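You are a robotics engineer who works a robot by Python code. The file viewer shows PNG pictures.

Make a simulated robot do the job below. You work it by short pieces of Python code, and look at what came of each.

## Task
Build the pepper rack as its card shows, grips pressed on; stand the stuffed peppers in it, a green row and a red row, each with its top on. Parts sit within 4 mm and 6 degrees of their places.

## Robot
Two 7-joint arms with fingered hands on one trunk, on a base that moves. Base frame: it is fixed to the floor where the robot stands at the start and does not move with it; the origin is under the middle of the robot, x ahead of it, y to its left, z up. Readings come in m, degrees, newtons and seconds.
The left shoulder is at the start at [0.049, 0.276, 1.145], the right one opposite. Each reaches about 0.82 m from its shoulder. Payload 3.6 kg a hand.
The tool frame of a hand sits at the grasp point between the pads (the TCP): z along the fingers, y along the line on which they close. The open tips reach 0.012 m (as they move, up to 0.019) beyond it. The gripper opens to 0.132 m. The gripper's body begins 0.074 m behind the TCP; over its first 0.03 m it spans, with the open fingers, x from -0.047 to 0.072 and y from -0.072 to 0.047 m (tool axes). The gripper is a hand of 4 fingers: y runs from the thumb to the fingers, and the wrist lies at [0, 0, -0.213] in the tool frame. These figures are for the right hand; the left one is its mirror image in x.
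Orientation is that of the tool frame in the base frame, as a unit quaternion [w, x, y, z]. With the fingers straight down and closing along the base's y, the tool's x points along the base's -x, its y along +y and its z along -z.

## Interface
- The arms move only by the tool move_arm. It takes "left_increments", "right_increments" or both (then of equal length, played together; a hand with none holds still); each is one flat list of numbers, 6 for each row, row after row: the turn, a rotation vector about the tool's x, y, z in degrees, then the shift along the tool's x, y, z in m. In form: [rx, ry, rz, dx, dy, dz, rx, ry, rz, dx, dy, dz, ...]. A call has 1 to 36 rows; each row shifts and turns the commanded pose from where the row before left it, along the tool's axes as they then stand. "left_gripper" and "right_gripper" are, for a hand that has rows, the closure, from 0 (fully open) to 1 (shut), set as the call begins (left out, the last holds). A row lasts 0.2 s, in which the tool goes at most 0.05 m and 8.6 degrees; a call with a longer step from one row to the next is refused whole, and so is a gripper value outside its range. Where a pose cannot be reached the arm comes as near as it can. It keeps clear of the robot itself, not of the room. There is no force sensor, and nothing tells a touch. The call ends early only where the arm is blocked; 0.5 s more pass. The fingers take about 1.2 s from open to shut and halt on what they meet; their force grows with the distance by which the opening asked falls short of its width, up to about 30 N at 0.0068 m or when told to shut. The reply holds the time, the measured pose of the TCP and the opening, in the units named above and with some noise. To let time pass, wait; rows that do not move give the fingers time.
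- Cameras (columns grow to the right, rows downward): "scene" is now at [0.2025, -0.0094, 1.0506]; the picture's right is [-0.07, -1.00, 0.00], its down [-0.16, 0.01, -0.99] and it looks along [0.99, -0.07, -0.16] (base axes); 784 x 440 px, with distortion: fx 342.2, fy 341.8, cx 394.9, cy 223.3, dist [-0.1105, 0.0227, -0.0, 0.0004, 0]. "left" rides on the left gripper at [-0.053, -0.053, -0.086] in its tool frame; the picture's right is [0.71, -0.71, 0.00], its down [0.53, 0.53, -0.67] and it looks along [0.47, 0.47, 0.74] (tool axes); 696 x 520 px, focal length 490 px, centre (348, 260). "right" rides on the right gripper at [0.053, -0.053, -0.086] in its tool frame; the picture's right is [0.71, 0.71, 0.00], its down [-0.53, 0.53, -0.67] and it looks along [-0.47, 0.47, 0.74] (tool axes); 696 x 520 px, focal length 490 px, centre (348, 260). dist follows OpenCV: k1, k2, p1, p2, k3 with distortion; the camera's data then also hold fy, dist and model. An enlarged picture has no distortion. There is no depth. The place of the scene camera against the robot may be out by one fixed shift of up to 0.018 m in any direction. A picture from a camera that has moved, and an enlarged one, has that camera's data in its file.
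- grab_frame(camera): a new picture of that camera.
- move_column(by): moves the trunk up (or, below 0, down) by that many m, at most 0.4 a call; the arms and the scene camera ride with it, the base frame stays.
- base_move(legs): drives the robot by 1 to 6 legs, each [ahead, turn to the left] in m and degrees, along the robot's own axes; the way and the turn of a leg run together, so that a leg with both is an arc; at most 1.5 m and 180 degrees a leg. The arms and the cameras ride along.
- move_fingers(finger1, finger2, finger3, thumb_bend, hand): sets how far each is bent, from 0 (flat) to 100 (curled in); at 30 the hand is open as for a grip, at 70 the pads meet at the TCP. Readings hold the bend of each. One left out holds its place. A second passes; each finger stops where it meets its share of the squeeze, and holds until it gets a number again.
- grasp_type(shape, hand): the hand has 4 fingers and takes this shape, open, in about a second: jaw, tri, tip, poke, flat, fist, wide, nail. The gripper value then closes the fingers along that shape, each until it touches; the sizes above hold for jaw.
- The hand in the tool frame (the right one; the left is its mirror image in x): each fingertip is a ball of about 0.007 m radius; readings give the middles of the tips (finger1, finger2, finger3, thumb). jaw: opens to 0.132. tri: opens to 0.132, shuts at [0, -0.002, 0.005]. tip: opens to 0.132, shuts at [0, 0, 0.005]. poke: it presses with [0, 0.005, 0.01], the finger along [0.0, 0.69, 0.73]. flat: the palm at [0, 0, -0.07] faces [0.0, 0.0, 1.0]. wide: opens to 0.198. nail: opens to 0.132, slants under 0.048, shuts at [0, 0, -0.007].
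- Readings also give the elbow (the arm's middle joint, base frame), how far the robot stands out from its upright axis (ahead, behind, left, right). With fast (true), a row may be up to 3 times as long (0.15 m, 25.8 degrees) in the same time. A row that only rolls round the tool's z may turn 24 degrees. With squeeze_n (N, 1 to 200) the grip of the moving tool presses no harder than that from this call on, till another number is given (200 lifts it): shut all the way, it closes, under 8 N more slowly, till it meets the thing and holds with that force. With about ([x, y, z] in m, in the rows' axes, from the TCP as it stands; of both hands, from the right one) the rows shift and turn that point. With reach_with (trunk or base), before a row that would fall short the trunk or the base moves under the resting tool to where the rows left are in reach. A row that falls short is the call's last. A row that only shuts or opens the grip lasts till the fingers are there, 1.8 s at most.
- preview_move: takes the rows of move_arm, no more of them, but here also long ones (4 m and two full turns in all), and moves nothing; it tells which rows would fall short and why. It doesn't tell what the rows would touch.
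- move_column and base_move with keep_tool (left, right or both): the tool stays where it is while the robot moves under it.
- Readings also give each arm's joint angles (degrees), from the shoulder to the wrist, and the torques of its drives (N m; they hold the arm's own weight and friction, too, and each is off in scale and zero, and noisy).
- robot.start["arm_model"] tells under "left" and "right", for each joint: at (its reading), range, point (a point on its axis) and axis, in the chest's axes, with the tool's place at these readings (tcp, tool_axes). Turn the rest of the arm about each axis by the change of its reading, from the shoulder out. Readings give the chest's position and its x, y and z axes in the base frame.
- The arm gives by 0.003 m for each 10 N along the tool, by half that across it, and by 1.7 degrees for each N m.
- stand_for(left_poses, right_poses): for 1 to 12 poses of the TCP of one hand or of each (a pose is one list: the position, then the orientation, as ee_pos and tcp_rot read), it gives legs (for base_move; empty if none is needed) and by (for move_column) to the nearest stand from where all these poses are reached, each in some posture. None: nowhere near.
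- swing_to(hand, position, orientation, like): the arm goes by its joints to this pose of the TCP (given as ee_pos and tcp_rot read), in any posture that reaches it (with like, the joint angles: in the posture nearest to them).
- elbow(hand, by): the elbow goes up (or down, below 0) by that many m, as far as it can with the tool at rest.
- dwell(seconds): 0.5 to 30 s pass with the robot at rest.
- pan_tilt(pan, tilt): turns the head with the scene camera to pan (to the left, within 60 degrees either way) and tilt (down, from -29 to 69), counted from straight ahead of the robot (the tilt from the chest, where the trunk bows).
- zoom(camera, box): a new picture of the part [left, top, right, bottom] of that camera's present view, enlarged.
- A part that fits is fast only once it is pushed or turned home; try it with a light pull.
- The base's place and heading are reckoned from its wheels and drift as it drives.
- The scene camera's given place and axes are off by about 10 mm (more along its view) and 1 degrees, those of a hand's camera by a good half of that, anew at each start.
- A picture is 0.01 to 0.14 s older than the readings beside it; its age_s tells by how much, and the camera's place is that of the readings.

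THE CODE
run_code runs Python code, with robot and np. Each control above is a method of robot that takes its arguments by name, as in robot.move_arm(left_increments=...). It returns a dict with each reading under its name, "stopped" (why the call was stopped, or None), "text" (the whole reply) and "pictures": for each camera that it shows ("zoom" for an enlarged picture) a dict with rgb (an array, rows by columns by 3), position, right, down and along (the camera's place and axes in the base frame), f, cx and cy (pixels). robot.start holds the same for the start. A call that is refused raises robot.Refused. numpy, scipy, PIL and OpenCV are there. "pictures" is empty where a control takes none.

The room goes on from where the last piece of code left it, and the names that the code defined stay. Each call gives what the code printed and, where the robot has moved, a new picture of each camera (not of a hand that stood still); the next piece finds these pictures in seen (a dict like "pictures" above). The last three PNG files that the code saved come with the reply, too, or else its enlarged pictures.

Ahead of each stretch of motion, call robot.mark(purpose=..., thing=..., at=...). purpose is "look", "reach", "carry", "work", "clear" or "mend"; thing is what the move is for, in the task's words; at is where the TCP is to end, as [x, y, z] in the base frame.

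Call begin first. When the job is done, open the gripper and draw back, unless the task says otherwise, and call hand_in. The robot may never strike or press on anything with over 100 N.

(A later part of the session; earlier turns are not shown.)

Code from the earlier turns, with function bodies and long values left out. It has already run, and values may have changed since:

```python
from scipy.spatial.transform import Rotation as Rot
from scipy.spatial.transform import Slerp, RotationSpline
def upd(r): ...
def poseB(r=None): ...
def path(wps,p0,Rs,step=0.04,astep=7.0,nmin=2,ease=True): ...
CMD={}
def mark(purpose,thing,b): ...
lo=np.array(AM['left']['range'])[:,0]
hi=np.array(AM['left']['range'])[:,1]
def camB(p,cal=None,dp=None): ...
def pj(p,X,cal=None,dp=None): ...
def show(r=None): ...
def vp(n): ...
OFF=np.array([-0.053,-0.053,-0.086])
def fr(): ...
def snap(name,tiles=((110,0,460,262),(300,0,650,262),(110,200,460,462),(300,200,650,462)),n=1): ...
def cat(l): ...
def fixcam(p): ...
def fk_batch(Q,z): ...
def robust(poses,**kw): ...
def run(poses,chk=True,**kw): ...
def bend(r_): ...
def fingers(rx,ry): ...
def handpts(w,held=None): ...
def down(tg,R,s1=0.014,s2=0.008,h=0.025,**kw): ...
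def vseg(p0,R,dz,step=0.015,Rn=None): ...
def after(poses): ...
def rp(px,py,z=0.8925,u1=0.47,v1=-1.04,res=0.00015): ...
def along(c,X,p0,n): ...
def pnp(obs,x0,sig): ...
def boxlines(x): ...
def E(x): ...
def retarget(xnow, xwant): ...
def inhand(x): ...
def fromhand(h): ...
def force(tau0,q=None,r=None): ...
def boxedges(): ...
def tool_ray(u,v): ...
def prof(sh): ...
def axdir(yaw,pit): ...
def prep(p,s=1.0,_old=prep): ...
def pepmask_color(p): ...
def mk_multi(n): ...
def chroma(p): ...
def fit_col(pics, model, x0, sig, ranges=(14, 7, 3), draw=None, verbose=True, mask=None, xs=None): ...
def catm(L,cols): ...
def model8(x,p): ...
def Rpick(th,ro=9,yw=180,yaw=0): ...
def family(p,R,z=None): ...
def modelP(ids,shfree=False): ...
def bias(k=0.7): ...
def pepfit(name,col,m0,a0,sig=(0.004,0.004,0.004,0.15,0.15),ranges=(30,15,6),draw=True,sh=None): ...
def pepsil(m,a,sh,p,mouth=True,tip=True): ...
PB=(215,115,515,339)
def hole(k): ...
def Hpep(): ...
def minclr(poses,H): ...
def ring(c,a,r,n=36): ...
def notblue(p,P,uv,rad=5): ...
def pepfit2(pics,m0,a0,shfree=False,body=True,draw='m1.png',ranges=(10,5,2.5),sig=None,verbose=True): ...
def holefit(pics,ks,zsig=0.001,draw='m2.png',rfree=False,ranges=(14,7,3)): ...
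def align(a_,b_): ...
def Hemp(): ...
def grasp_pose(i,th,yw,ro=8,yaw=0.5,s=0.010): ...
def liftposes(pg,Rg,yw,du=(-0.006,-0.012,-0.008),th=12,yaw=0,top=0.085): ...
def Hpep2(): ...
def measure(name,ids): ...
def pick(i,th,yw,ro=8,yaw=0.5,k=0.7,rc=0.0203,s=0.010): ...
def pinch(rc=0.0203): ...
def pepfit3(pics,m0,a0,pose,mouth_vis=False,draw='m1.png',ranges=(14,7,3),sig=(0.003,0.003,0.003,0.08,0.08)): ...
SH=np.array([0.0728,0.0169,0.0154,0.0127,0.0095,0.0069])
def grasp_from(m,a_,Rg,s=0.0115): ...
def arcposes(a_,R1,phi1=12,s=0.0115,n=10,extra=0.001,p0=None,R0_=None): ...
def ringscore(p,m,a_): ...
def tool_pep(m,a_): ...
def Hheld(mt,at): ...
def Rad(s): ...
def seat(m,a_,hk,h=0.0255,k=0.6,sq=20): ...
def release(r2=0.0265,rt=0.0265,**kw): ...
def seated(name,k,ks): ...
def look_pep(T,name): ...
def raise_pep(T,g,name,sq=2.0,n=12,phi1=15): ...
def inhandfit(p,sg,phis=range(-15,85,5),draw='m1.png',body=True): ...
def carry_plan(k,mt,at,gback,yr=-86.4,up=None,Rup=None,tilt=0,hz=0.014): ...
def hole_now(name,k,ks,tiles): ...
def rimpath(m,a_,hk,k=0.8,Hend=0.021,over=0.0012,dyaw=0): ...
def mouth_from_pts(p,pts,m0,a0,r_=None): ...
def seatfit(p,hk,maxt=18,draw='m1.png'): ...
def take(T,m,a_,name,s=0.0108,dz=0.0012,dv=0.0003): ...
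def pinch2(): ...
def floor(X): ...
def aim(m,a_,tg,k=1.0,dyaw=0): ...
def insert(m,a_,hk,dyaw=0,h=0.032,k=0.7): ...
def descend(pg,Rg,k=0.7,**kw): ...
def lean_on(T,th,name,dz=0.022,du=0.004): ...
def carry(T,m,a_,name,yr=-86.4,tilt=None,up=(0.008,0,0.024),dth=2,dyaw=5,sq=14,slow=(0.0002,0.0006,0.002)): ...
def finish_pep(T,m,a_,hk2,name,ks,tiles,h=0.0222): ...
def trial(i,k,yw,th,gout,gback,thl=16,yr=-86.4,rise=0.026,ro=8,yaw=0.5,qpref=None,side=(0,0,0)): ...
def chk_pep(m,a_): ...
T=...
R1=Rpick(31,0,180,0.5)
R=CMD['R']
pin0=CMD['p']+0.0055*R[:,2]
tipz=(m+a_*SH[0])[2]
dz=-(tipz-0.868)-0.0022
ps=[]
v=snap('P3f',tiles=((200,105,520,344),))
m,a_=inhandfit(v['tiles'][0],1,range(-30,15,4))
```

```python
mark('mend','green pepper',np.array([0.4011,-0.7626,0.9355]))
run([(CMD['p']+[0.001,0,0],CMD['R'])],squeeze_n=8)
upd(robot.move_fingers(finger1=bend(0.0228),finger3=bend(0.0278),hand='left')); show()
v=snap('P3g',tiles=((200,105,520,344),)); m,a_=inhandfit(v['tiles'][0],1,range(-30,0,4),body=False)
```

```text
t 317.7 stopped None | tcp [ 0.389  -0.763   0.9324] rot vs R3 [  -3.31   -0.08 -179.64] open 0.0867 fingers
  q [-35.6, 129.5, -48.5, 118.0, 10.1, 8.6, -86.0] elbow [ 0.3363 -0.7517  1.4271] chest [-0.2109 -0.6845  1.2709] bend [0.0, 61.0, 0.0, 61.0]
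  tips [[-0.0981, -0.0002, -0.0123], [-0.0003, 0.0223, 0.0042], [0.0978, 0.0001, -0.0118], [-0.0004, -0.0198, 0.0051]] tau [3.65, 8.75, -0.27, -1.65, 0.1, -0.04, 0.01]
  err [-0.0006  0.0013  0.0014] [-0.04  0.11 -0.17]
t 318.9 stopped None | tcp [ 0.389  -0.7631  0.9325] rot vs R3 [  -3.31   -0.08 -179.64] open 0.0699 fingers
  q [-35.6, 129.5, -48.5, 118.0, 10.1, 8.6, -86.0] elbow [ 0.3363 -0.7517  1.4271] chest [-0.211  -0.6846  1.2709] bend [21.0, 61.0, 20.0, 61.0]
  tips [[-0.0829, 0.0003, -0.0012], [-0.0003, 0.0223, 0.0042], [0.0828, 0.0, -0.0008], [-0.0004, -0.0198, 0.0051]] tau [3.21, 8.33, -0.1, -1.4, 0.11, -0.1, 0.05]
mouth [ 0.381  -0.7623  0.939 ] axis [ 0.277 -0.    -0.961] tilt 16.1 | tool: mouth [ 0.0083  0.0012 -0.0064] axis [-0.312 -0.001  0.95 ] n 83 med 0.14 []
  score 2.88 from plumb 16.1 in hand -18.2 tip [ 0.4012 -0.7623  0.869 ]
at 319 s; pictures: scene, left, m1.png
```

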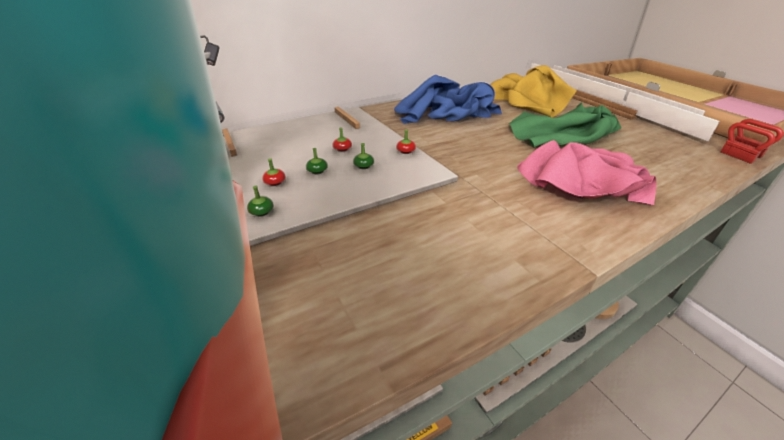

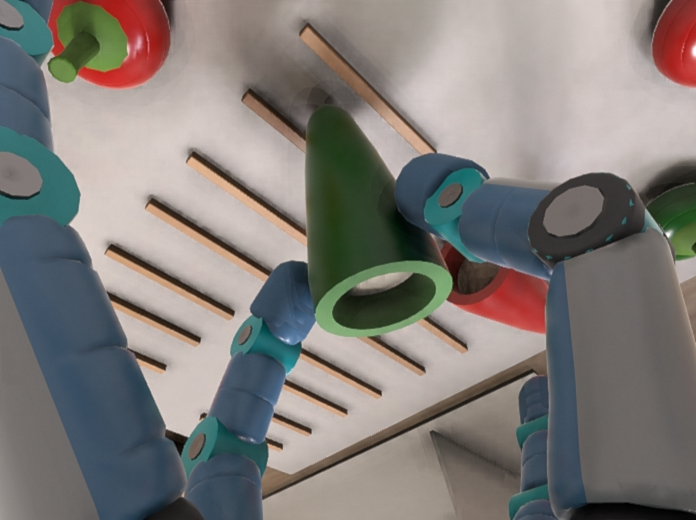

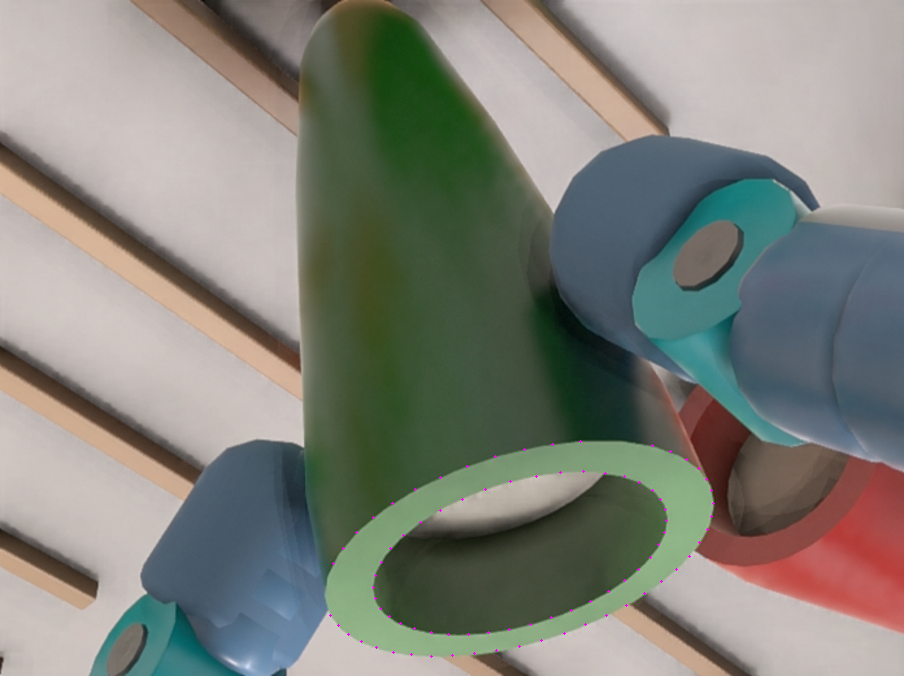

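```python
R1=Rpick(0,0,180,0.5); p0=CMD['p'].copy(); sl=Slerp([0,1],Rot.from_matrix([CMD['R'],R1]))
ps=[(p0+[0.0165*f,0,-0.0003+0.0011*(1-(1-f)**2)],sl(f).as_matrix()) for f in np.linspace(0,1,11)[1:]]
run(ps)
v=snap('P3h',tiles=((200,105,520,344),)); m,a_=inhandfit(v['tiles'][0],1,range(-20,8,4),body=False)
```

```text
t 321.1 stopped None | tcp [ 0.4065 -0.7629  0.9327] rot vs R3 [   0.39    0.11 -179.55] open 0.0677 fingers
  q [-36.3, 129.4, -48.3, 116.1, 9.6, 8.1, -85.5] elbow [ 0.3362 -0.7535  1.4288] chest [-0.211  -0.6846  1.2709] bend [23.0, 61.0, 23.0, 61.0]
  tips [[-0.0796, 0.0004, 0.0005], [-0.0003, 0.0223, 0.0042], [0.0806, -0.0001, 0.0015], [-0.0004, -0.0198, 0.0051]] tau [3.1, 8.88, 0.07, -1.33, 0.06, -0.2, 0.08]
  err [0.0004 0.0015 0.0009] [ 0.07 -0.25 -0.06]
mouth [ 0.3976 -0.7625  0.9395] axis [ 0.304  0.002 -0.953] tilt 17.7 | tool: mouth [ 0.0085  0.0013 -0.0066] axis [-0.3   -0.001  0.954] n 81 med 0.16 []
  score 2.88 from plumb 17.7 in hand -17.4 tip [ 0.4197 -0.7623  0.8701]
at 321 s; pictures: scene, left, m1.png
```

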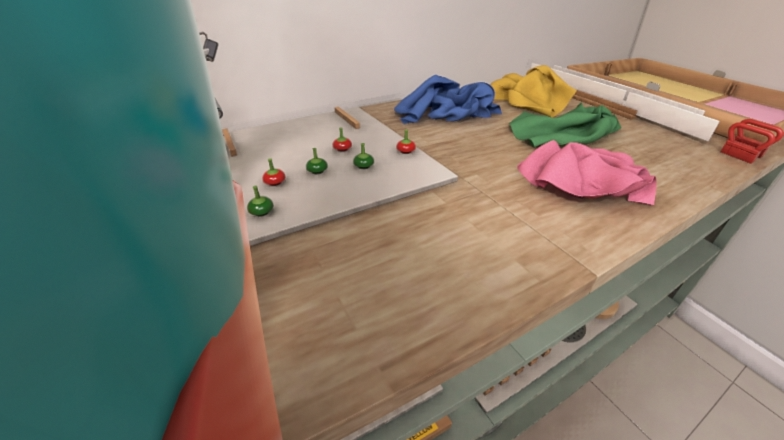

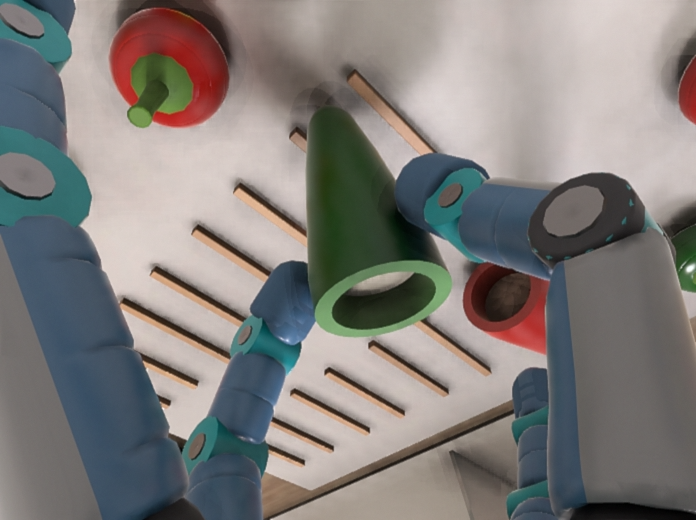

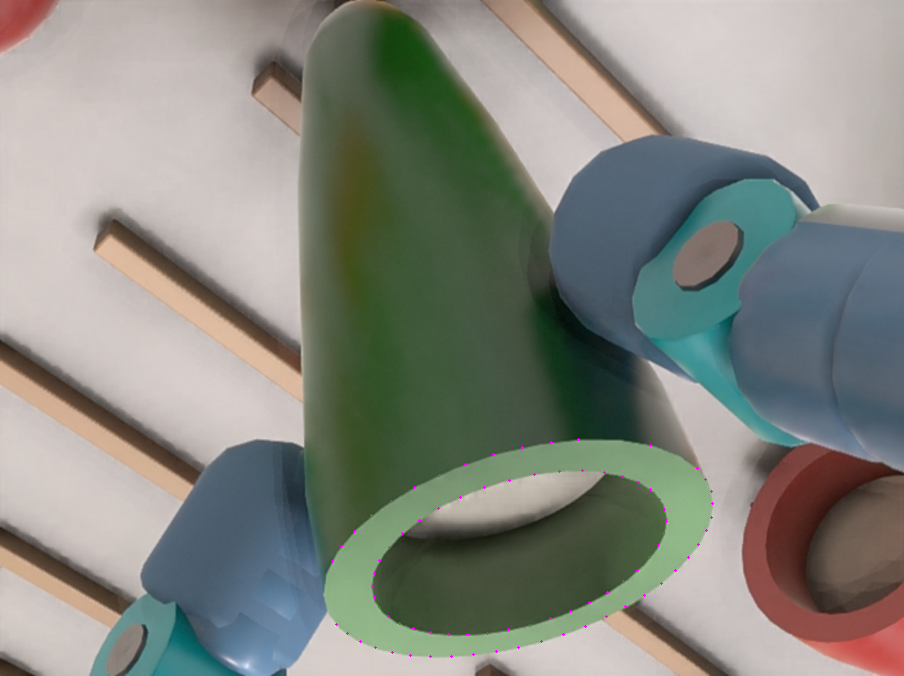

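```python
run([(CMD['p']+[0,0,-0.0008],CMD['R'])],squeeze_n=16)
upd(robot.move_fingers(finger1=bend(0.0228),finger3=bend(0.0280),hand='left')); show()
v=snap('P3i',tiles=((200,105,520,344),)); m,a_=inhandfit(v['tiles'][0],1,range(-24,-8,4),body=False)
```

```text
t 321.8 stopped None | tcp [ 0.406  -0.7642  0.9314] rot vs R3 [   0.53   -0.1  -179.55] open 0.0534 fingers
  q [-36.9, 129.2, -47.5, 115.9, 9.4, 7.9, -85.3] elbow [ 0.3371 -0.7536  1.4256] chest [-0.211  -0.6846  1.2709] bend [34.0, 61.0, 34.0, 61.0]
  tips [[-0.0653, 0.0001, 0.0074], [-0.0003, 0.0223, 0.0042], [0.0658, 0.0004, 0.0073], [-0.0004, -0.0198, 0.0051]] tau [3.37, 8.13, -0.27, -1.56, 0.11, -0.16, 0.05]
  err [-0.0001  0.0001  0.0004] [-0.07 -0.34 -0.06]
t 322.8 stopped None | tcp [ 0.4059 -0.7642  0.9314] rot vs R3 [   0.53   -0.1  -179.55] open 0.0273 fingers
  q [-36.9, 129.2, -47.5, 115.9, 9.5, 7.9, -85.3] elbow [ 0.3371 -0.7536  1.4256] chest [-0.211  -0.6846  1.2709] bend [51.0, 61.0, 50.0, 61.0]
  tips [[-0.0372, 0.0005, 0.0088], [-0.0003, 0.0223, 0.0042], [0.0371, -0.0002, 0.0083], [-0.0004, -0.0198, 0.0051]] tau [3.1, 8.47, -0.11, -1.62, 0.11, -0.15, 0.04]
mouth [ 0.3974 -0.7628  0.938 ] axis [ 0.301  0.003 -0.954] tilt 17.5 | tool: mouth [ 0.0085  0.0011 -0.0067] axis [-0.295  0.001  0.955] n 76 med 0.15 []
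  score 2.87 from plumb 17.5 in hand -17.2 tip [ 0.4193 -0.7626  0.8685]
at 323 s; pictures: scene, left, m1.png
```

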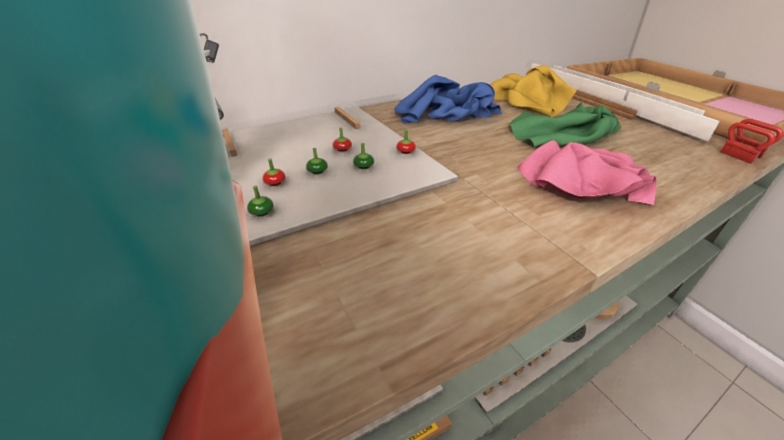

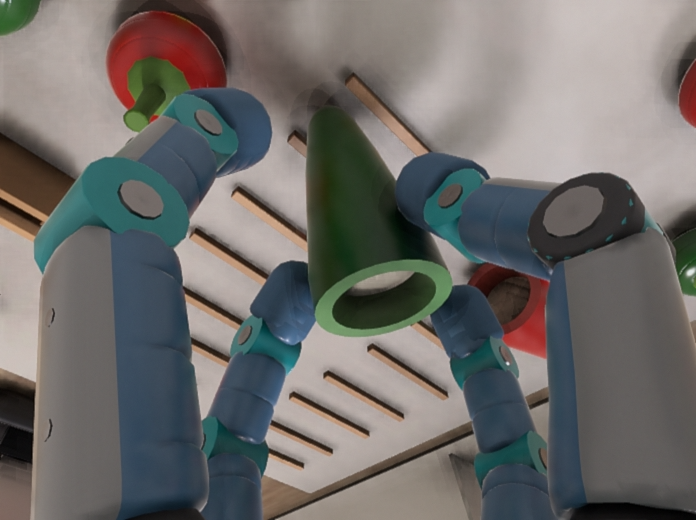

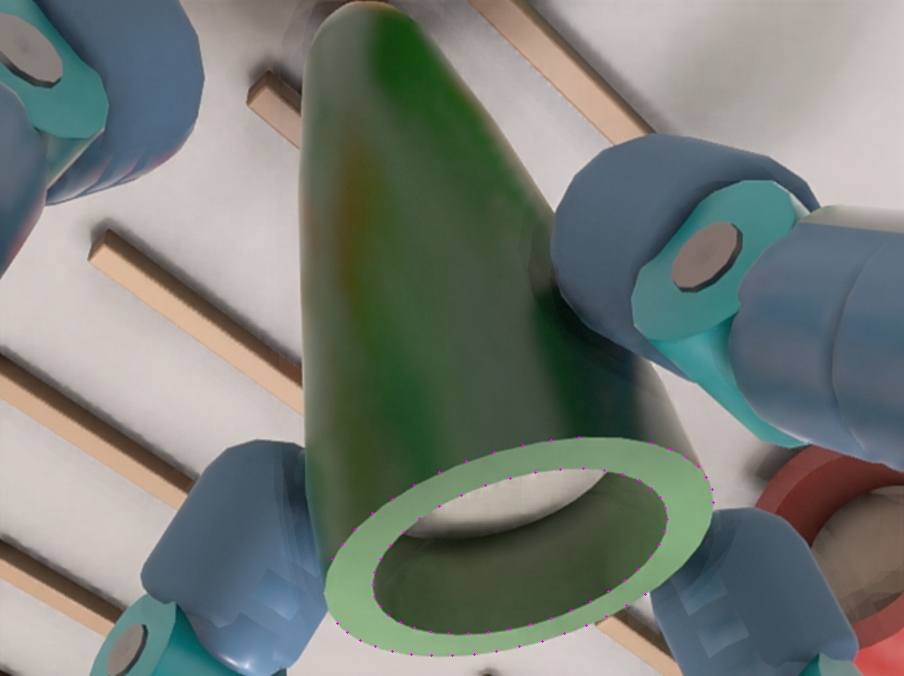

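```python
upd(robot.move_fingers(finger1=bend(0.0226),finger3=bend(0.0275),hand='left')); show()
v=snap('P3j',tiles=((200,105,520,344),)); m,a_=inhandfit(v['tiles'][0],1,range(-24,-8,4),body=False)
```

```text
t 323.6 stopped None | tcp [ 0.4059 -0.7642  0.9314] rot vs R3 [   0.53   -0.1  -179.55] open 0.0158 fingers
  q [-36.9, 129.2, -47.5, 115.9, 9.5, 7.9, -85.3] elbow [ 0.3371 -0.7536  1.4256] chest [-0.211  -0.6846  1.2709] bend [60.0, 61.0, 57.0, 61.0]
  tips [[-0.0238, -0.0005, 0.0052], [-0.0003, 0.0223, 0.0042], [0.0293, -0.0002, 0.0048], [-0.0004, -0.0198, 0.0051]] tau [3.26, 8.36, -0.09, -1.76, 0.08, -0.13, 0.06]
mouth [ 0.3974 -0.7627  0.9381] axis [ 0.301 -0.001 -0.954] tilt 17.5 | tool: mouth [ 0.0085  0.0012 -0.0068] axis [-0.295 -0.002  0.955] n 72 med 0.15 []
  score 2.87 from plumb 17.5 in hand -17.2 tip [ 0.4193 -0.7628  0.8687]
at 324 s; pictures: scene, left, m1.png
```

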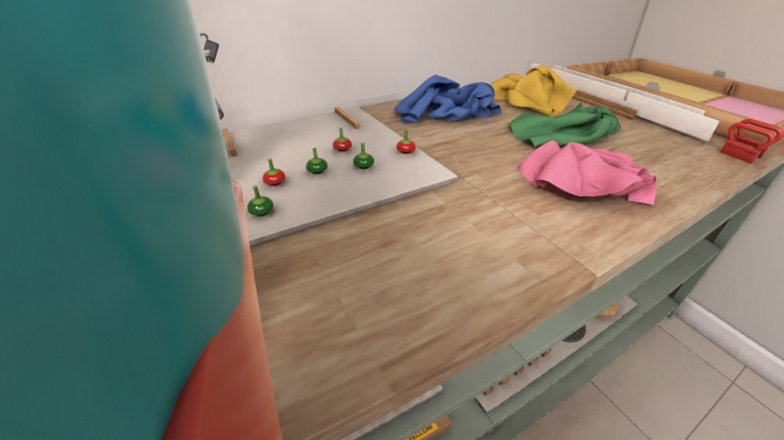

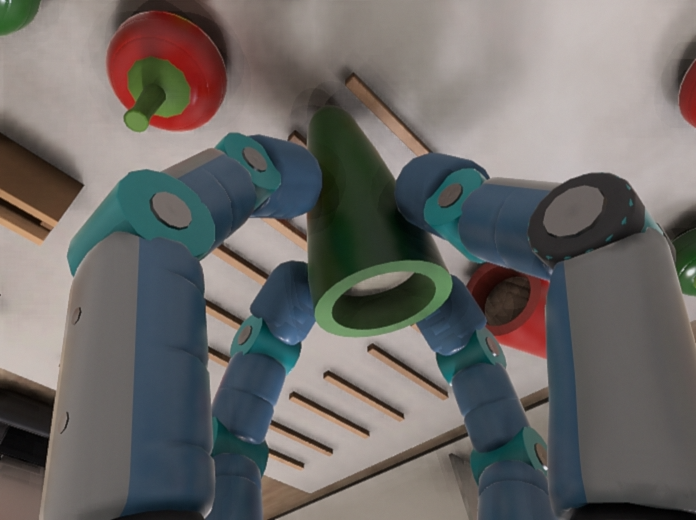

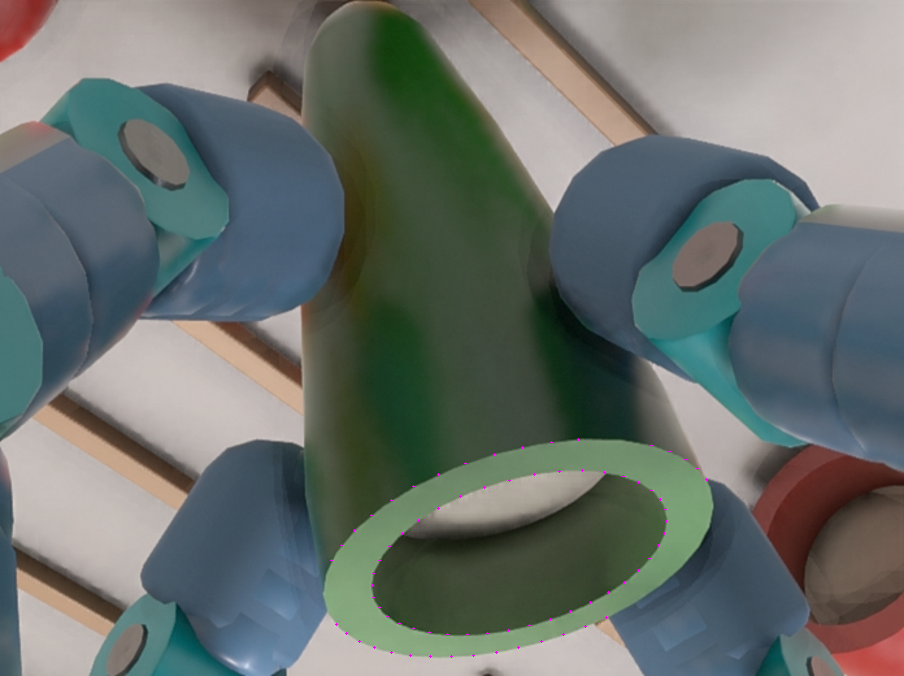

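```python
upd(robot.move_fingers(finger2=bend(0.0245),thumb_bend=bend(0.0232),finger3=bend(0.0222),finger1=bend(0.0222),hand='left')); show()
v=snap('P3k',tiles=((200,105,520,344),)); m,a_=inhandfit(v['tiles'][0],1,range(-24,-4,4),body=False)
```

```text
t 324.5 stopped None | tcp [ 0.4059 -0.7642  0.9315] rot vs R3 [   0.53   -0.1  -179.55] open 0.0179 fingers
  q [-36.9, 129.2, -47.6, 115.9, 9.5, 7.9, -85.3] elbow [ 0.3371 -0.7536  1.4256] chest [-0.2111 -0.6845  1.2709] bend [60.0, 59.0, 60.0, 60.0]
  tips [[-0.0229, 0.0001, 0.0052], [0.0006, 0.0246, 0.0049], [0.0239, 0.0001, 0.0054], [-0.0004, -0.0231, 0.0058]] tau [3.43, 8.61, -0.06, -1.55, 0.09, -0.13, 0.06]
mouth [ 0.4029 -0.7623  0.9383] axis [ 0.148  0.068 -0.987] tilt 9.4 | tool: mouth [ 0.0031  0.0015 -0.0069] axis [-0.143  0.068  0.987] n 32 med 0.67 []
  score 1.8 from plumb 9.4 in hand -8.2 tip [ 0.4137 -0.7573  0.8665]
at 325 s; pictures: scene, m1.png
```

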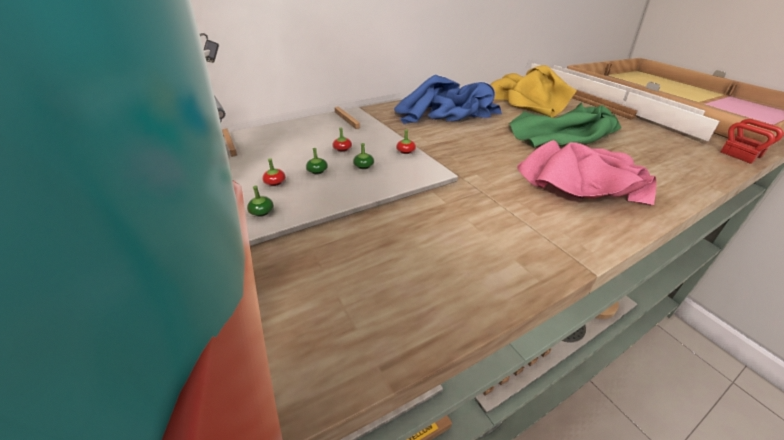

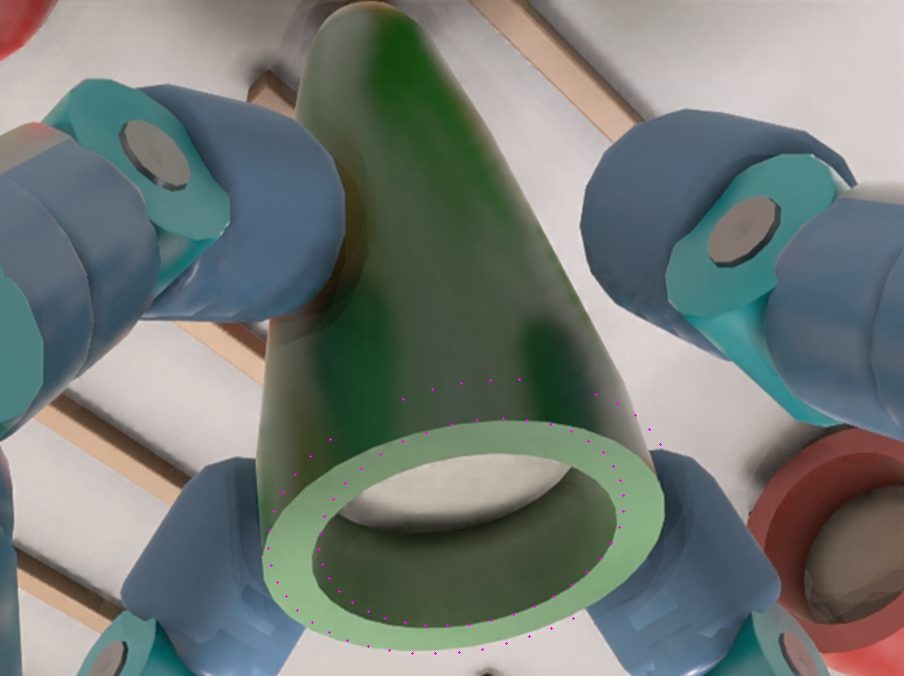

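```python
p=vp('P3k')[1]; best=None
for tl in (13,14,15):
  for dv in (0,0.01,0.02):
    a0=np.array([np.sin(np.radians(tl)),-dv,-np.cos(np.radians(tl))]); a0/=np.linalg.norm(a0); m0=np.array([0.4193,-0.7628,0.8683])-a0*SH[0]
    m1,a1,x=pepfit2([p],m0,a0,body=False,draw=None,ranges=(16,8,4,2.5),verbose=False); sc=ringscore(p,m1,a1)
    if best is None or sc>best[0]: best=(sc,m1,a1)
print(best,best[1]+best[2]*SH[0])
ps=path([(CMD['p']+[0.0128,0.0002,0.0046],None)],CMD['p'],CMD['R'],0.0035,4,ease=False); run(ps)
v=snap('P3l',tiles=((200,105,520,344),)); m,a_=inhandfit(v['tiles'][0],1,range(-12,8,3),body=False)
```

```text
(np.float64(2.88), array([ 0.4022, -0.7607,  0.9388]), array([ 0.2238, -0.0254, -0.9743])) [ 0.4185 -0.7626  0.8679]
t 325.7 stopped None | tcp [ 0.4188 -0.7628  0.9363] rot vs R3 [   0.53   -0.1  -179.55] open 0.0179 fingers
  q [-35.8, 129.2, -49.2, 113.7, 9.3, 10.5, -85.7] elbow [ 0.3355 -0.7508  1.427 ] chest [-0.211  -0.6846  1.2709] bend [60.0, 59.0, 60.0, 60.0]
  tips [[-0.0229, 0.0001, 0.0052], [0.0006, 0.0246, 0.0049], [0.0239, 0.0001, 0.0054], [-0.0004, -0.0231, 0.0058]] tau [3.64, 9.36, -0.46, -1.85, 0.14, -0.04, -0.02]
  err [-0.0001  0.0014  0.0007] [-0.07 -0.34 -0.06]
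mouth [ 0.4192 -0.7629  0.9399] axis [ 0.002  0.003 -1.   ] tilt 0.2 | tool: mouth [-0.0003  0.0003 -0.0038] axis [0.004 0.004 1.   ] n 67 med 0.16 []
  score 2.86 from plumb 0.2 in hand 0.2 tip [ 0.4194 -0.7627  0.8671]
at 326 s; pictures: scene, left, m1.png
```

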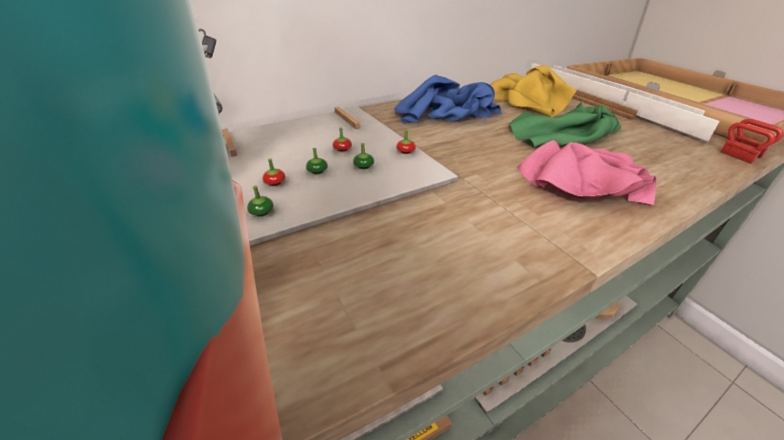

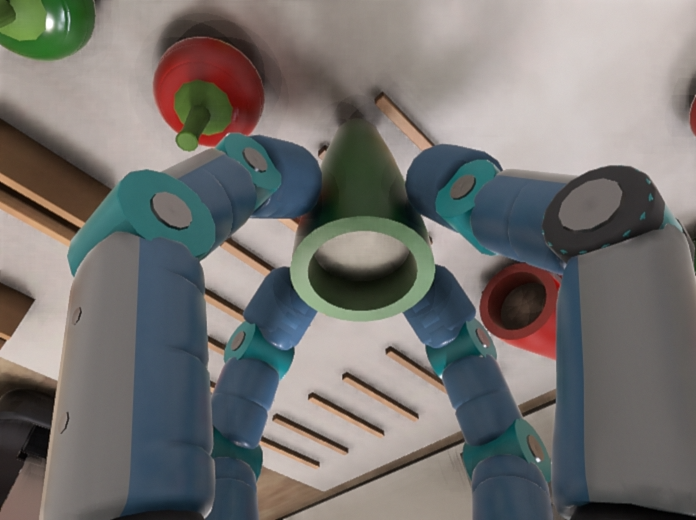

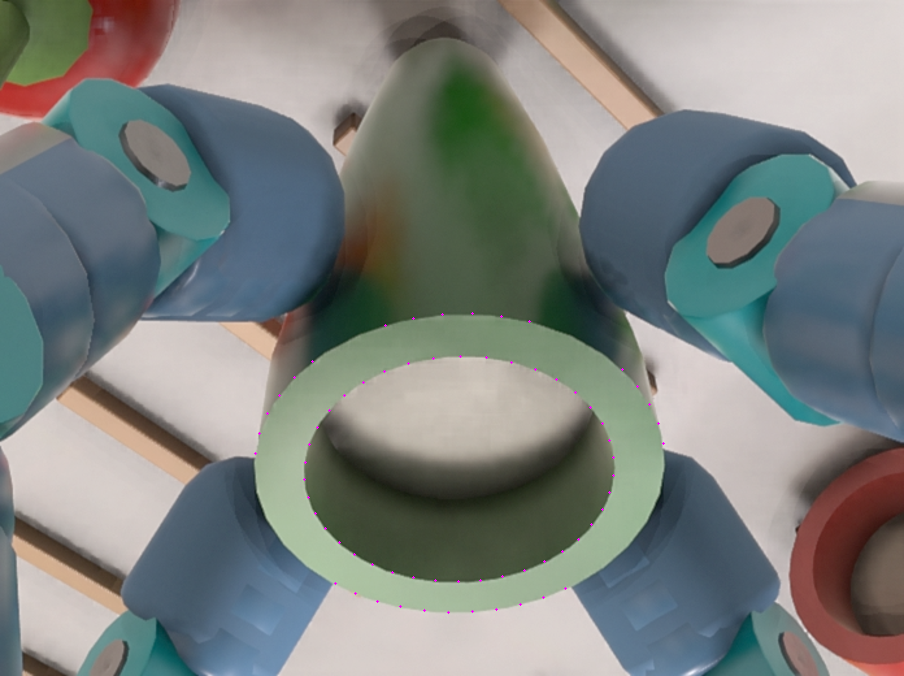

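```python
pinch2()
upd(robot.move_fingers(finger1=0,finger3=0,hand='left')); show()
v=snap('P3m',tiles=((200,105,520,344),)); m,a_=inhandfit(v['tiles'][0],1,range(-6,8,3)); T['thl']=0
```

```text
t 327.0 stopped None | tcp [ 0.4188 -0.7626  0.9365] rot vs R3 [   0.56    0.07 -179.55] open 0.0156 fingers
  q [-35.7, 129.3, -49.3, 113.7, 9.3, 10.6, -85.7] elbow [ 0.3355 -0.7508  1.427 ] chest [-0.2111 -0.6845  1.2708] bend [60.0, 60.0, 60.0, 62.0]
  tips [[-0.0229, 0.0001, 0.0052], [-0.0006, 0.0211, 0.0063], [0.0239, 0.0001, 0.0054], [0.0, -0.0204, 0.0048]] tau [2.97, 8.03, 0.25, -1.89, 0.08, -0.17, 0.08]
t 328.2 stopped None | tcp [ 0.4188 -0.7628  0.9363] rot vs R3 [   0.53   -0.1  -179.55] open 0.044 fingers
  q [-35.8, 129.2, -49.2, 113.7, 9.3, 10.5, -85.7] elbow [ 0.3355 -0.7508  1.427 ] chest [-0.211  -0.6846  1.2708] bend [40.0, 60.0, 40.0, 61.0]
  tips [[-0.055, 0.0006, 0.007], [-0.0006, 0.0211, 0.0063], [0.0566, -0.0004, 0.0068], [0.0001, -0.0192, 0.0037]] tau [2.82, 8.35, -0.04, -1.66, 0.09, -0.11, 0.06]
mouth [ 0.4192 -0.761   0.9405] axis [-0.008 -0.049 -0.999] | tool: mouth [-0.0004  0.0021 -0.0044] axis [ 0.015 -0.048  0.999] pinch s 0.01 axis off [-0.0002  0.0016  0.0001] n 116 med 0.25
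  score 2.87 from plumb 2.9 in hand 0.8 tip [ 0.4186 -0.7646  0.8677]
at 328 s; pictures: scene, left, m1.png
```

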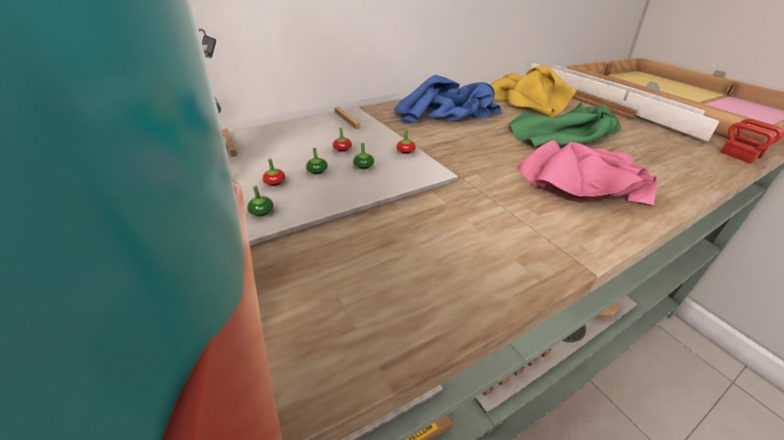

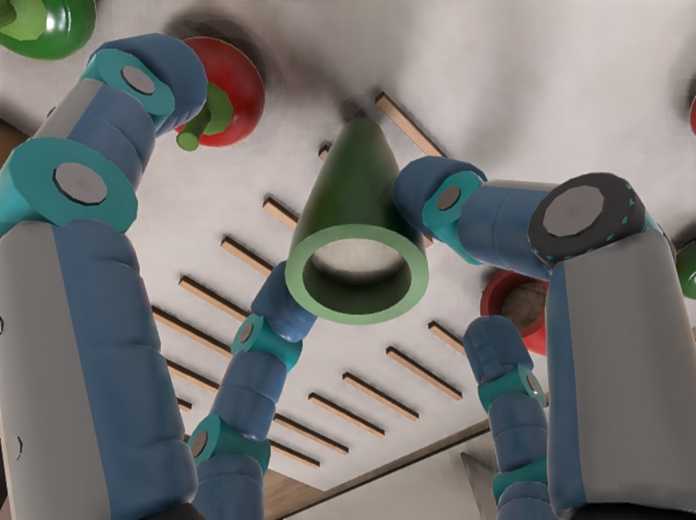

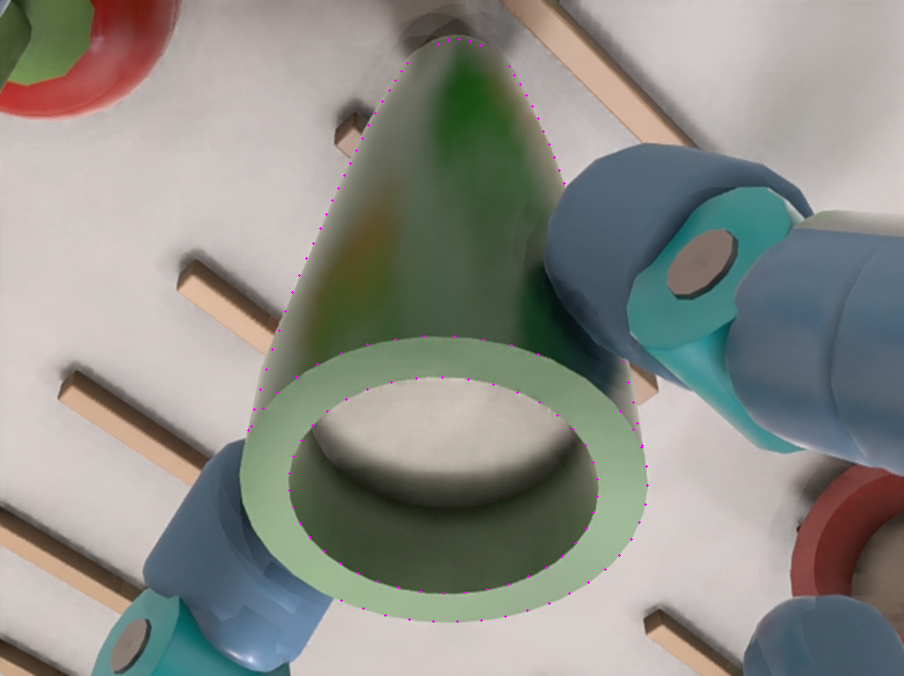

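```python
mark('carry','green pepper',hole(3)+[0,0,0.022])
m,a_=carry(T,m,a_,'P3n',yr=-68,up=(0.004,0,0.024),dth=5,dyaw=5,sq=16)
```

```text
plan end [ -33.  116. -115.  117.   75.   53.  -79.] {'hor': 0.22, 'zc': 0.011, 'card': 0.109, 'hcard': 0.176, 'wall': 0.047, 'shelf': 0.039, 'mar': 15.245, 'tilt': 9.025, 'sv': 0.064, 'len': 0.404, 'err': 0.0, 'cost': 9.894}
  sim n 25 [ -32.  116. -116.  117.   75.   53.  -79.] mar 15 dq 7 err 0.0001 clr [0.107 0.085 0.039]
  sim n 25 [ -29.  115. -118.  117.   75.   53.  -79.] mar 16 dq 7 err 0.0001 clr [0.11  0.085 0.037]
  sim n 25 [ -35.  116. -114.  117.   75.   54.  -79.] mar 14 dq 7 err 0.0001 clr [0.104 0.085 0.042]
 ok True axis at end [-0.  0. -1.] clr [-0.003  0.005  0.014  0.017  0.023  0.029  0.031  0.03   0.03   0.037  0.05   0.044  0.028  0.02   0.02   0.021  0.023  0.023  0.021  0.02   0.018
  0.017  0.016  0.013  0.011]
[[   0.423   -0.764    0.96   -34.     131.     -52.     110.      12.      21.     -84.   ]
 [   0.428   -0.722    0.972  -33.     132.     -60.     109.      18.      27.     -81.   ]
 [   0.437   -0.675    0.976  -33.     130.     -68.     107.      25.      31.     -79.   ]
 [   0.442   -0.62     0.978  -31.     127.     -78.     105.      34.      34.     -81.   ]
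 [   0.437   -0.567    1.001  -30.     127.     -90.     105.      42.      40.     -92.   ]
 [   0.422   -0.512    1.035  -30.     127.    -100.     106.      46.      45.    -106.   ]
 [   0.388   -0.47     1.05   -31.     125.    -109.     109.      52.      49.    -108.   ]
 [   0.343   -0.451    1.027  -33.     119.    -114.     115.      68.      52.     -88.   ]]
t 334.3 stopped None | tcp [ 0.3262 -0.4433  1.0179] rot vs R3 [ -1.77   2.33 -67.82] open 0.0491 fingers
  q [-29.7, 116.3, -119.2, 116.9, 73.9, 54.0, -78.4] elbow [ 0.3596 -0.6822  1.3943] chest [-0.211  -0.6843  1.2712] bend [37.0, 60.0, 37.0, 60.0]
  tips [[-0.0611, 0.0004, 0.005], [-0.0006, 0.0211, 0.0063], [0.0625, 0.0001, 0.0061], [0.0003, -0.0178, 0.0033]] tau [-3.37, 10.54, -4.47, -1.32, 0.14, -0.23, 0.03]
  err [-0.0014  0.0005  0.0004] [ 0.1  -0.12  0.14]
mouth [ 0.3248 -0.4407  1.0266] axis [-0.049 -0.101 -0.994] | tool: mouth [-0.0026  0.0009 -0.0087] axis [0.091 0.038 0.995] pinch s 0.0144 axis off [-0.0013  0.0015  0.0001] n 63 med 0.78
  score 1.95 from plumb 6.5 in hand 5.2 tip [ 0.3212 -0.448   0.9543]
at 334 s; pictures: scene, left, m1.png
```

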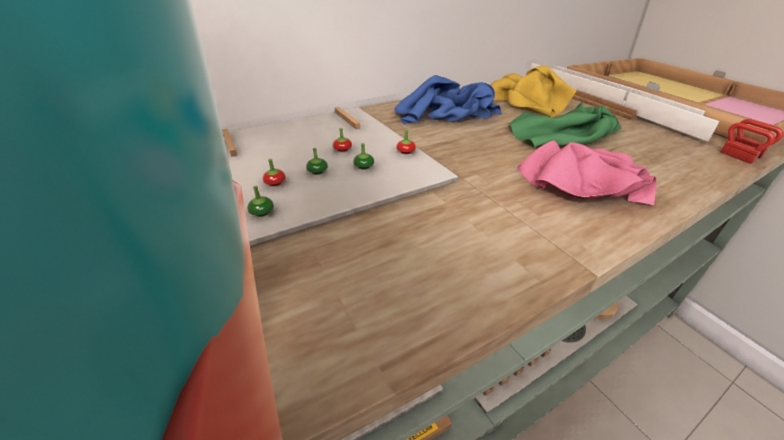

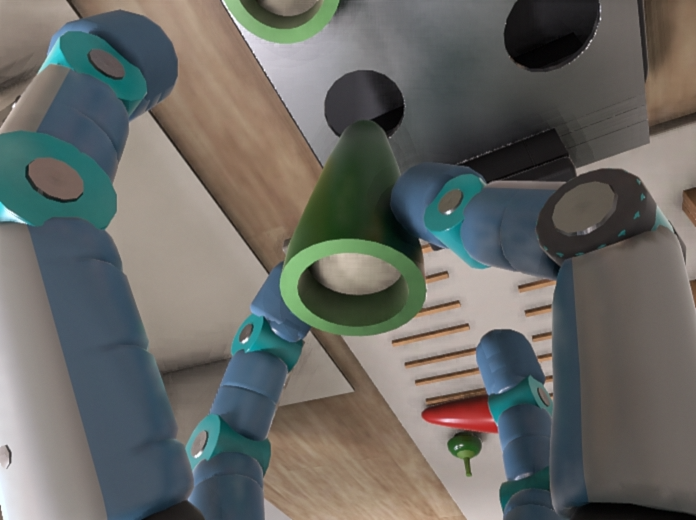

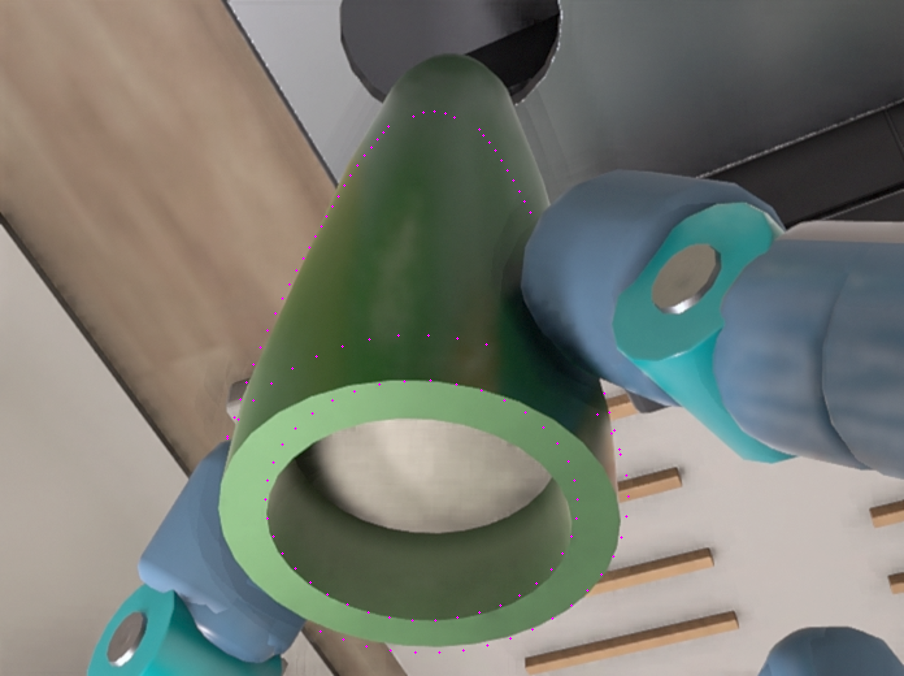

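```python
r=upd(robot.move_fingers(finger1=0,finger3=0,hand='left')); show(); print(r['text'])
def inhand2(p,m0,a0,draw='m1.png',body=True):
    R=poseB()[1]; t=camB(p,np.zeros(6))[0]-R@OFF; mt0=R.T@(m0-t); at0=R.T@a0; C=[]
    for ax in np.arange(-0.12,0.121,0.04):
      for ay in np.arange(-0.16,0.081,0.04):
        at=at0+[ax,ay,0]; at/=np.linalg.norm(at)
        for dx in (-0.001,0,0.001):
          for dy in (-0.001,0.0005,0.002,0.0035):
            for dz in (-0.001,0.0005):
                mt=mt0+[dx,dy,dz]; C.append((ringscore(p,t+R@mt,R@at),mt,at))
    C.sort(key=lambda c:-c[0]); out=[]
    for sc,mt,at in C[:10]:
        m,a_,x=pepfit2([p],t+R@mt,R@at,body=False,draw=None,ranges=(8,4,2.5),verbose=False,sig=(0.0015,0.0015,0.0015,0.08,0.08)); out.append((ringscore(p,m,a_),m,a_))
    sc,m,a_=max(out,key=lambda c:c[0])
    m,a_=pepfit3([p],m,a_,poseB(),True,draw=draw,ranges=(4,2.5)) if body else pepfit2([p],m,a_,body=False,draw=draw,ranges=(2.5,))[:2]
    print('  score',round(sc,2),'from plumb',np.degrees(np.arccos(-a_[2])).round(1),'tip',(m+a_*SH[0]).round(4)); return m,a_
v=snap('P3o',tiles=((200,105,520,344),)); R=poseB()[1]
m,a_=inhand2(v['tiles'][0],CMD['est']+R@np.array([-0.0004,0.0025,-0.0048]),R@np.array([0.015,-0.06,0.998]))
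```

```text
t 335.5 stopped None | tcp [ 0.3264 -0.4435  1.0179] rot vs R3 [ -1.77   2.34 -68.08] open 0.0746 fingers
  q [-29.7, 116.3, -119.2, 116.9, 73.9, 54.0, -78.5] elbow [ 0.3607 -0.6824  1.3945] chest [-0.2111 -0.6843  1.2712] bend [16.0, 63.0, 16.0, 59.0]
  tips [[-0.087, 0.0004, -0.0056], [0.0001, 0.0181, 0.0044], [0.0887, 0.0002, -0.005], [-0.0005, -0.0215, 0.0041]] tau [-3.8, 9.82, -4.34, -1.53, 0.05, -0.12, 0.05]
clock: 335.5
left_ee_pos: [0.9508, -0.0776, 1.0179]
left_tcp_rot: [0.018, 0.921, -0.388, -0.016]
left_opening: 0.0746
left_shape: fingers
left_bend: [16.0, 63.0, 16.0, 59.0]
left_fingertips: [[-0.087, 0.0004, -0.0056], [0.0001, 0.0181, 0.0044], [0.0887, 0.0002, -0.005], [-0.0005, -0.0215, 0.0041]]
left_joint angles: [-29.7, 116.3, -119.2, 116.9, 73.9, 54.0, -78.5]
left_joint torques: [-3.8, 9.82, -4.34, -1.53, 0.05, -0.12, 0.05]
left_elbow: [1.0735, -0.2855, 1.3945]
right_ee_pos: [0.533, -1.0865, 1.2499]
right_tcp_rot: [-0.001, 0.547, 0.837, 0.001]
right_opening: 0.1319
right_shape: jaw
right_bend: [30.0, 30.0, 30.0, 30.0]
right_fingertips: [[0.0721, 0.0001, 0.0049], [0.0003, 0.0719, 0.0047], [-0.0718, 0.0005, 0.0049], [0.0, -0.073, 0.0051]]
right_joint angles: [88.4, 47.6, -50.0, 72.3, 89.6, -115.2, -45.9]
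right_joint torques: [14.24, 4.15, 5.05, 0.1, 0.0, 0.11, -0.15]
right_elbow: [0.3028, -0.963, 1.342]
trunk travel left (down, up): [-0.548, 0.128]
robot x, y, heading: [0.5446, -0.5016, -66.3]
stands out: [0.61, 0.324, 0.639, 0.482]
chest position: [0.5456, -0.5051, 1.2712]
chest axes: [[0.4021, -0.9156, -0.0047], [0.9156, 0.4021, -0.0001], [0.0019, -0.0043, 1.0]]
head pan, tilt: [60.1, 37.9]
mouth [ 0.3279 -0.4418  1.0257] axis [-0.038 -0.017 -0.999] | tool: mouth [-0.0005 -0.0014 -0.008 ] axis [ 0.017 -0.004  1.   ] pinch s 0.0135 axis off [-0.0003 -0.0015 -0.    ] n 114 med 0.34
  score 2.86 from plumb 2.4 tip [ 0.3252 -0.443   0.953 ]
at 335 s; pictures: scene, left, m1.png
```

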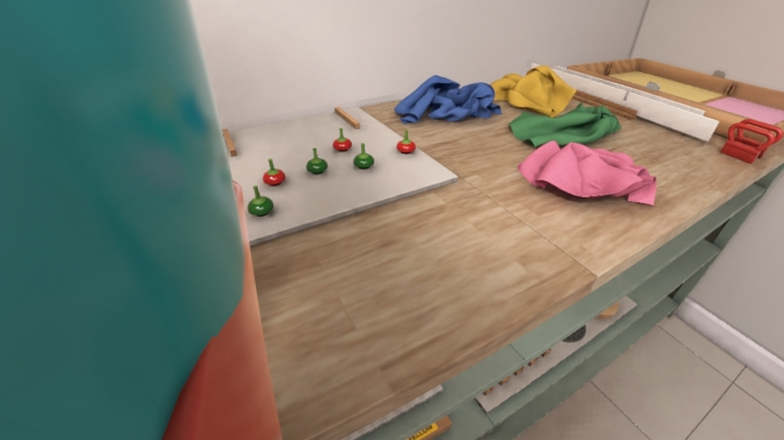

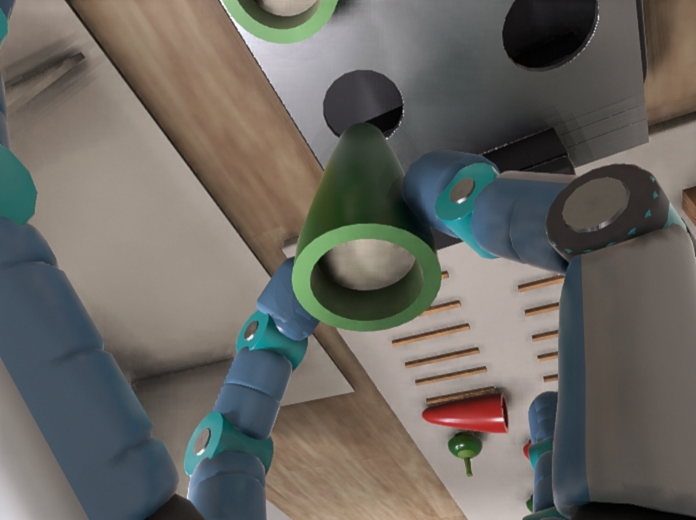

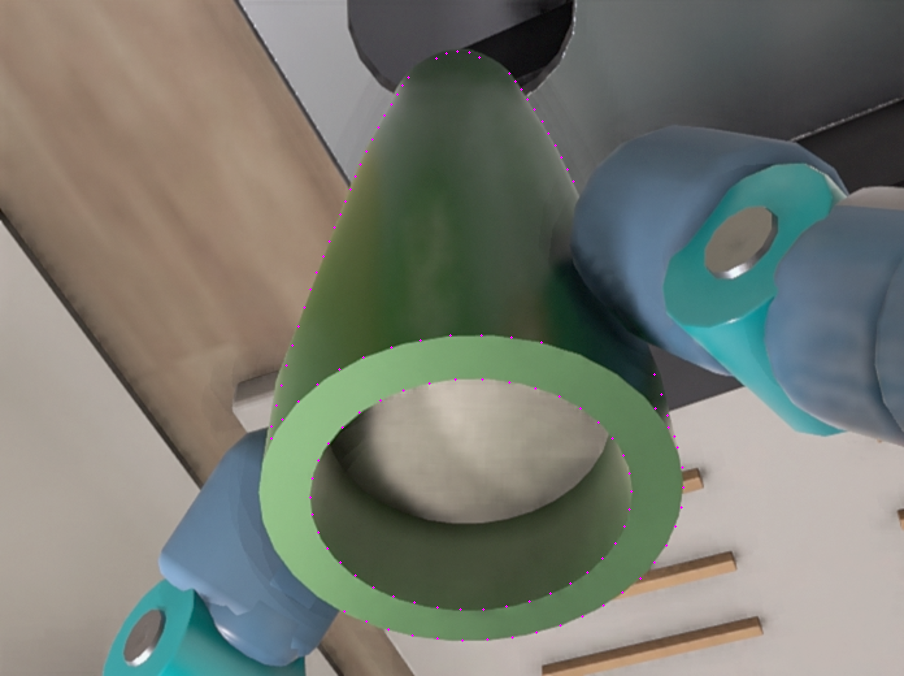

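```python
hk=(hole_now('H3',3,[3,7],((280,40,450,167),(470,0,630,120)))+hole(3))/2
mt,at=tool_pep(m,a_)
insert(m,a_,hk,0)
fr(); print(pj(fr(),np.array([hole(7),hole(2),hole(3)])))
v=snap('P3p',tiles=(PB,)); R=poseB()[1]; m,a_=inhand2(v['tiles'][0],CMD['est']+R@mt,R@at,body=False)
```

```text
fit [ 0.3524 -0.3575  0.9359  3.6647  0.0146] sd [0.0001 0.0001 0.0002 0.1    0.    ] n 53 inl 49 med 0.24
hole [ 0.325  -0.4435  0.9359] vs [-0.0007  0.0008  0.0007]
  sim n 7 [ -26.  109. -116.  117.   87.   48.  -87.] mar 26 dq 2 err 0.0001 clr [0.102 0.182 0.082]
  sim n 7 [ -29.  108. -112.  116.   88.   47.  -88.] mar 26 dq 2 err 0.0001 clr [0.106 0.181 0.081]
  sim n 7 [ -22.  109. -120.  117.   87.   48.  -87.] mar 25 dq 2 err 0.0001 clr [0.098 0.182 0.082]
t 337.2 stopped None | tcp [ 0.3248 -0.4441  0.9574] rot vs R3 [  0.33   1.05 -68.19] open 0.0745 fingers
  q [-26.2, 109.2, -116.3, 116.5, 86.6, 48.3, -87.0] elbow [ 0.3731 -0.6646  1.3579] chest [-0.211  -0.6842  1.2712] bend [17.0, 63.0, 16.0, 59.0]
  tips [[-0.086, -0.0005, -0.0049], [0.0001, 0.0181, 0.0044], [0.0866, -0.0005, -0.0048], [0.001, -0.0217, 0.0018]] tau [-3.76, 10.16, -4.13, -1.23, 0.17, -0.22, 0.02]
  err [-0.0002  0.0014 -0.002 ] [ 0.09 -0.06 -0.24]
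[[620.2171 105.2416]
 [258.2753  21.4174]
 [365.3204 206.6679]]
mouth [ 0.3257 -0.4433  0.9663] axis [ 0.005  0.005 -1.   ] tilt 0.4 | tool: mouth [-0.0004 -0.0015 -0.0082] axis [ 0.015 -0.012  1.   ] n 76 med 0.17 []
  score 2.84 from plumb 0.4 tip [ 0.3261 -0.443   0.8935]
at 337 s; pictures: scene, left, m1.png
```

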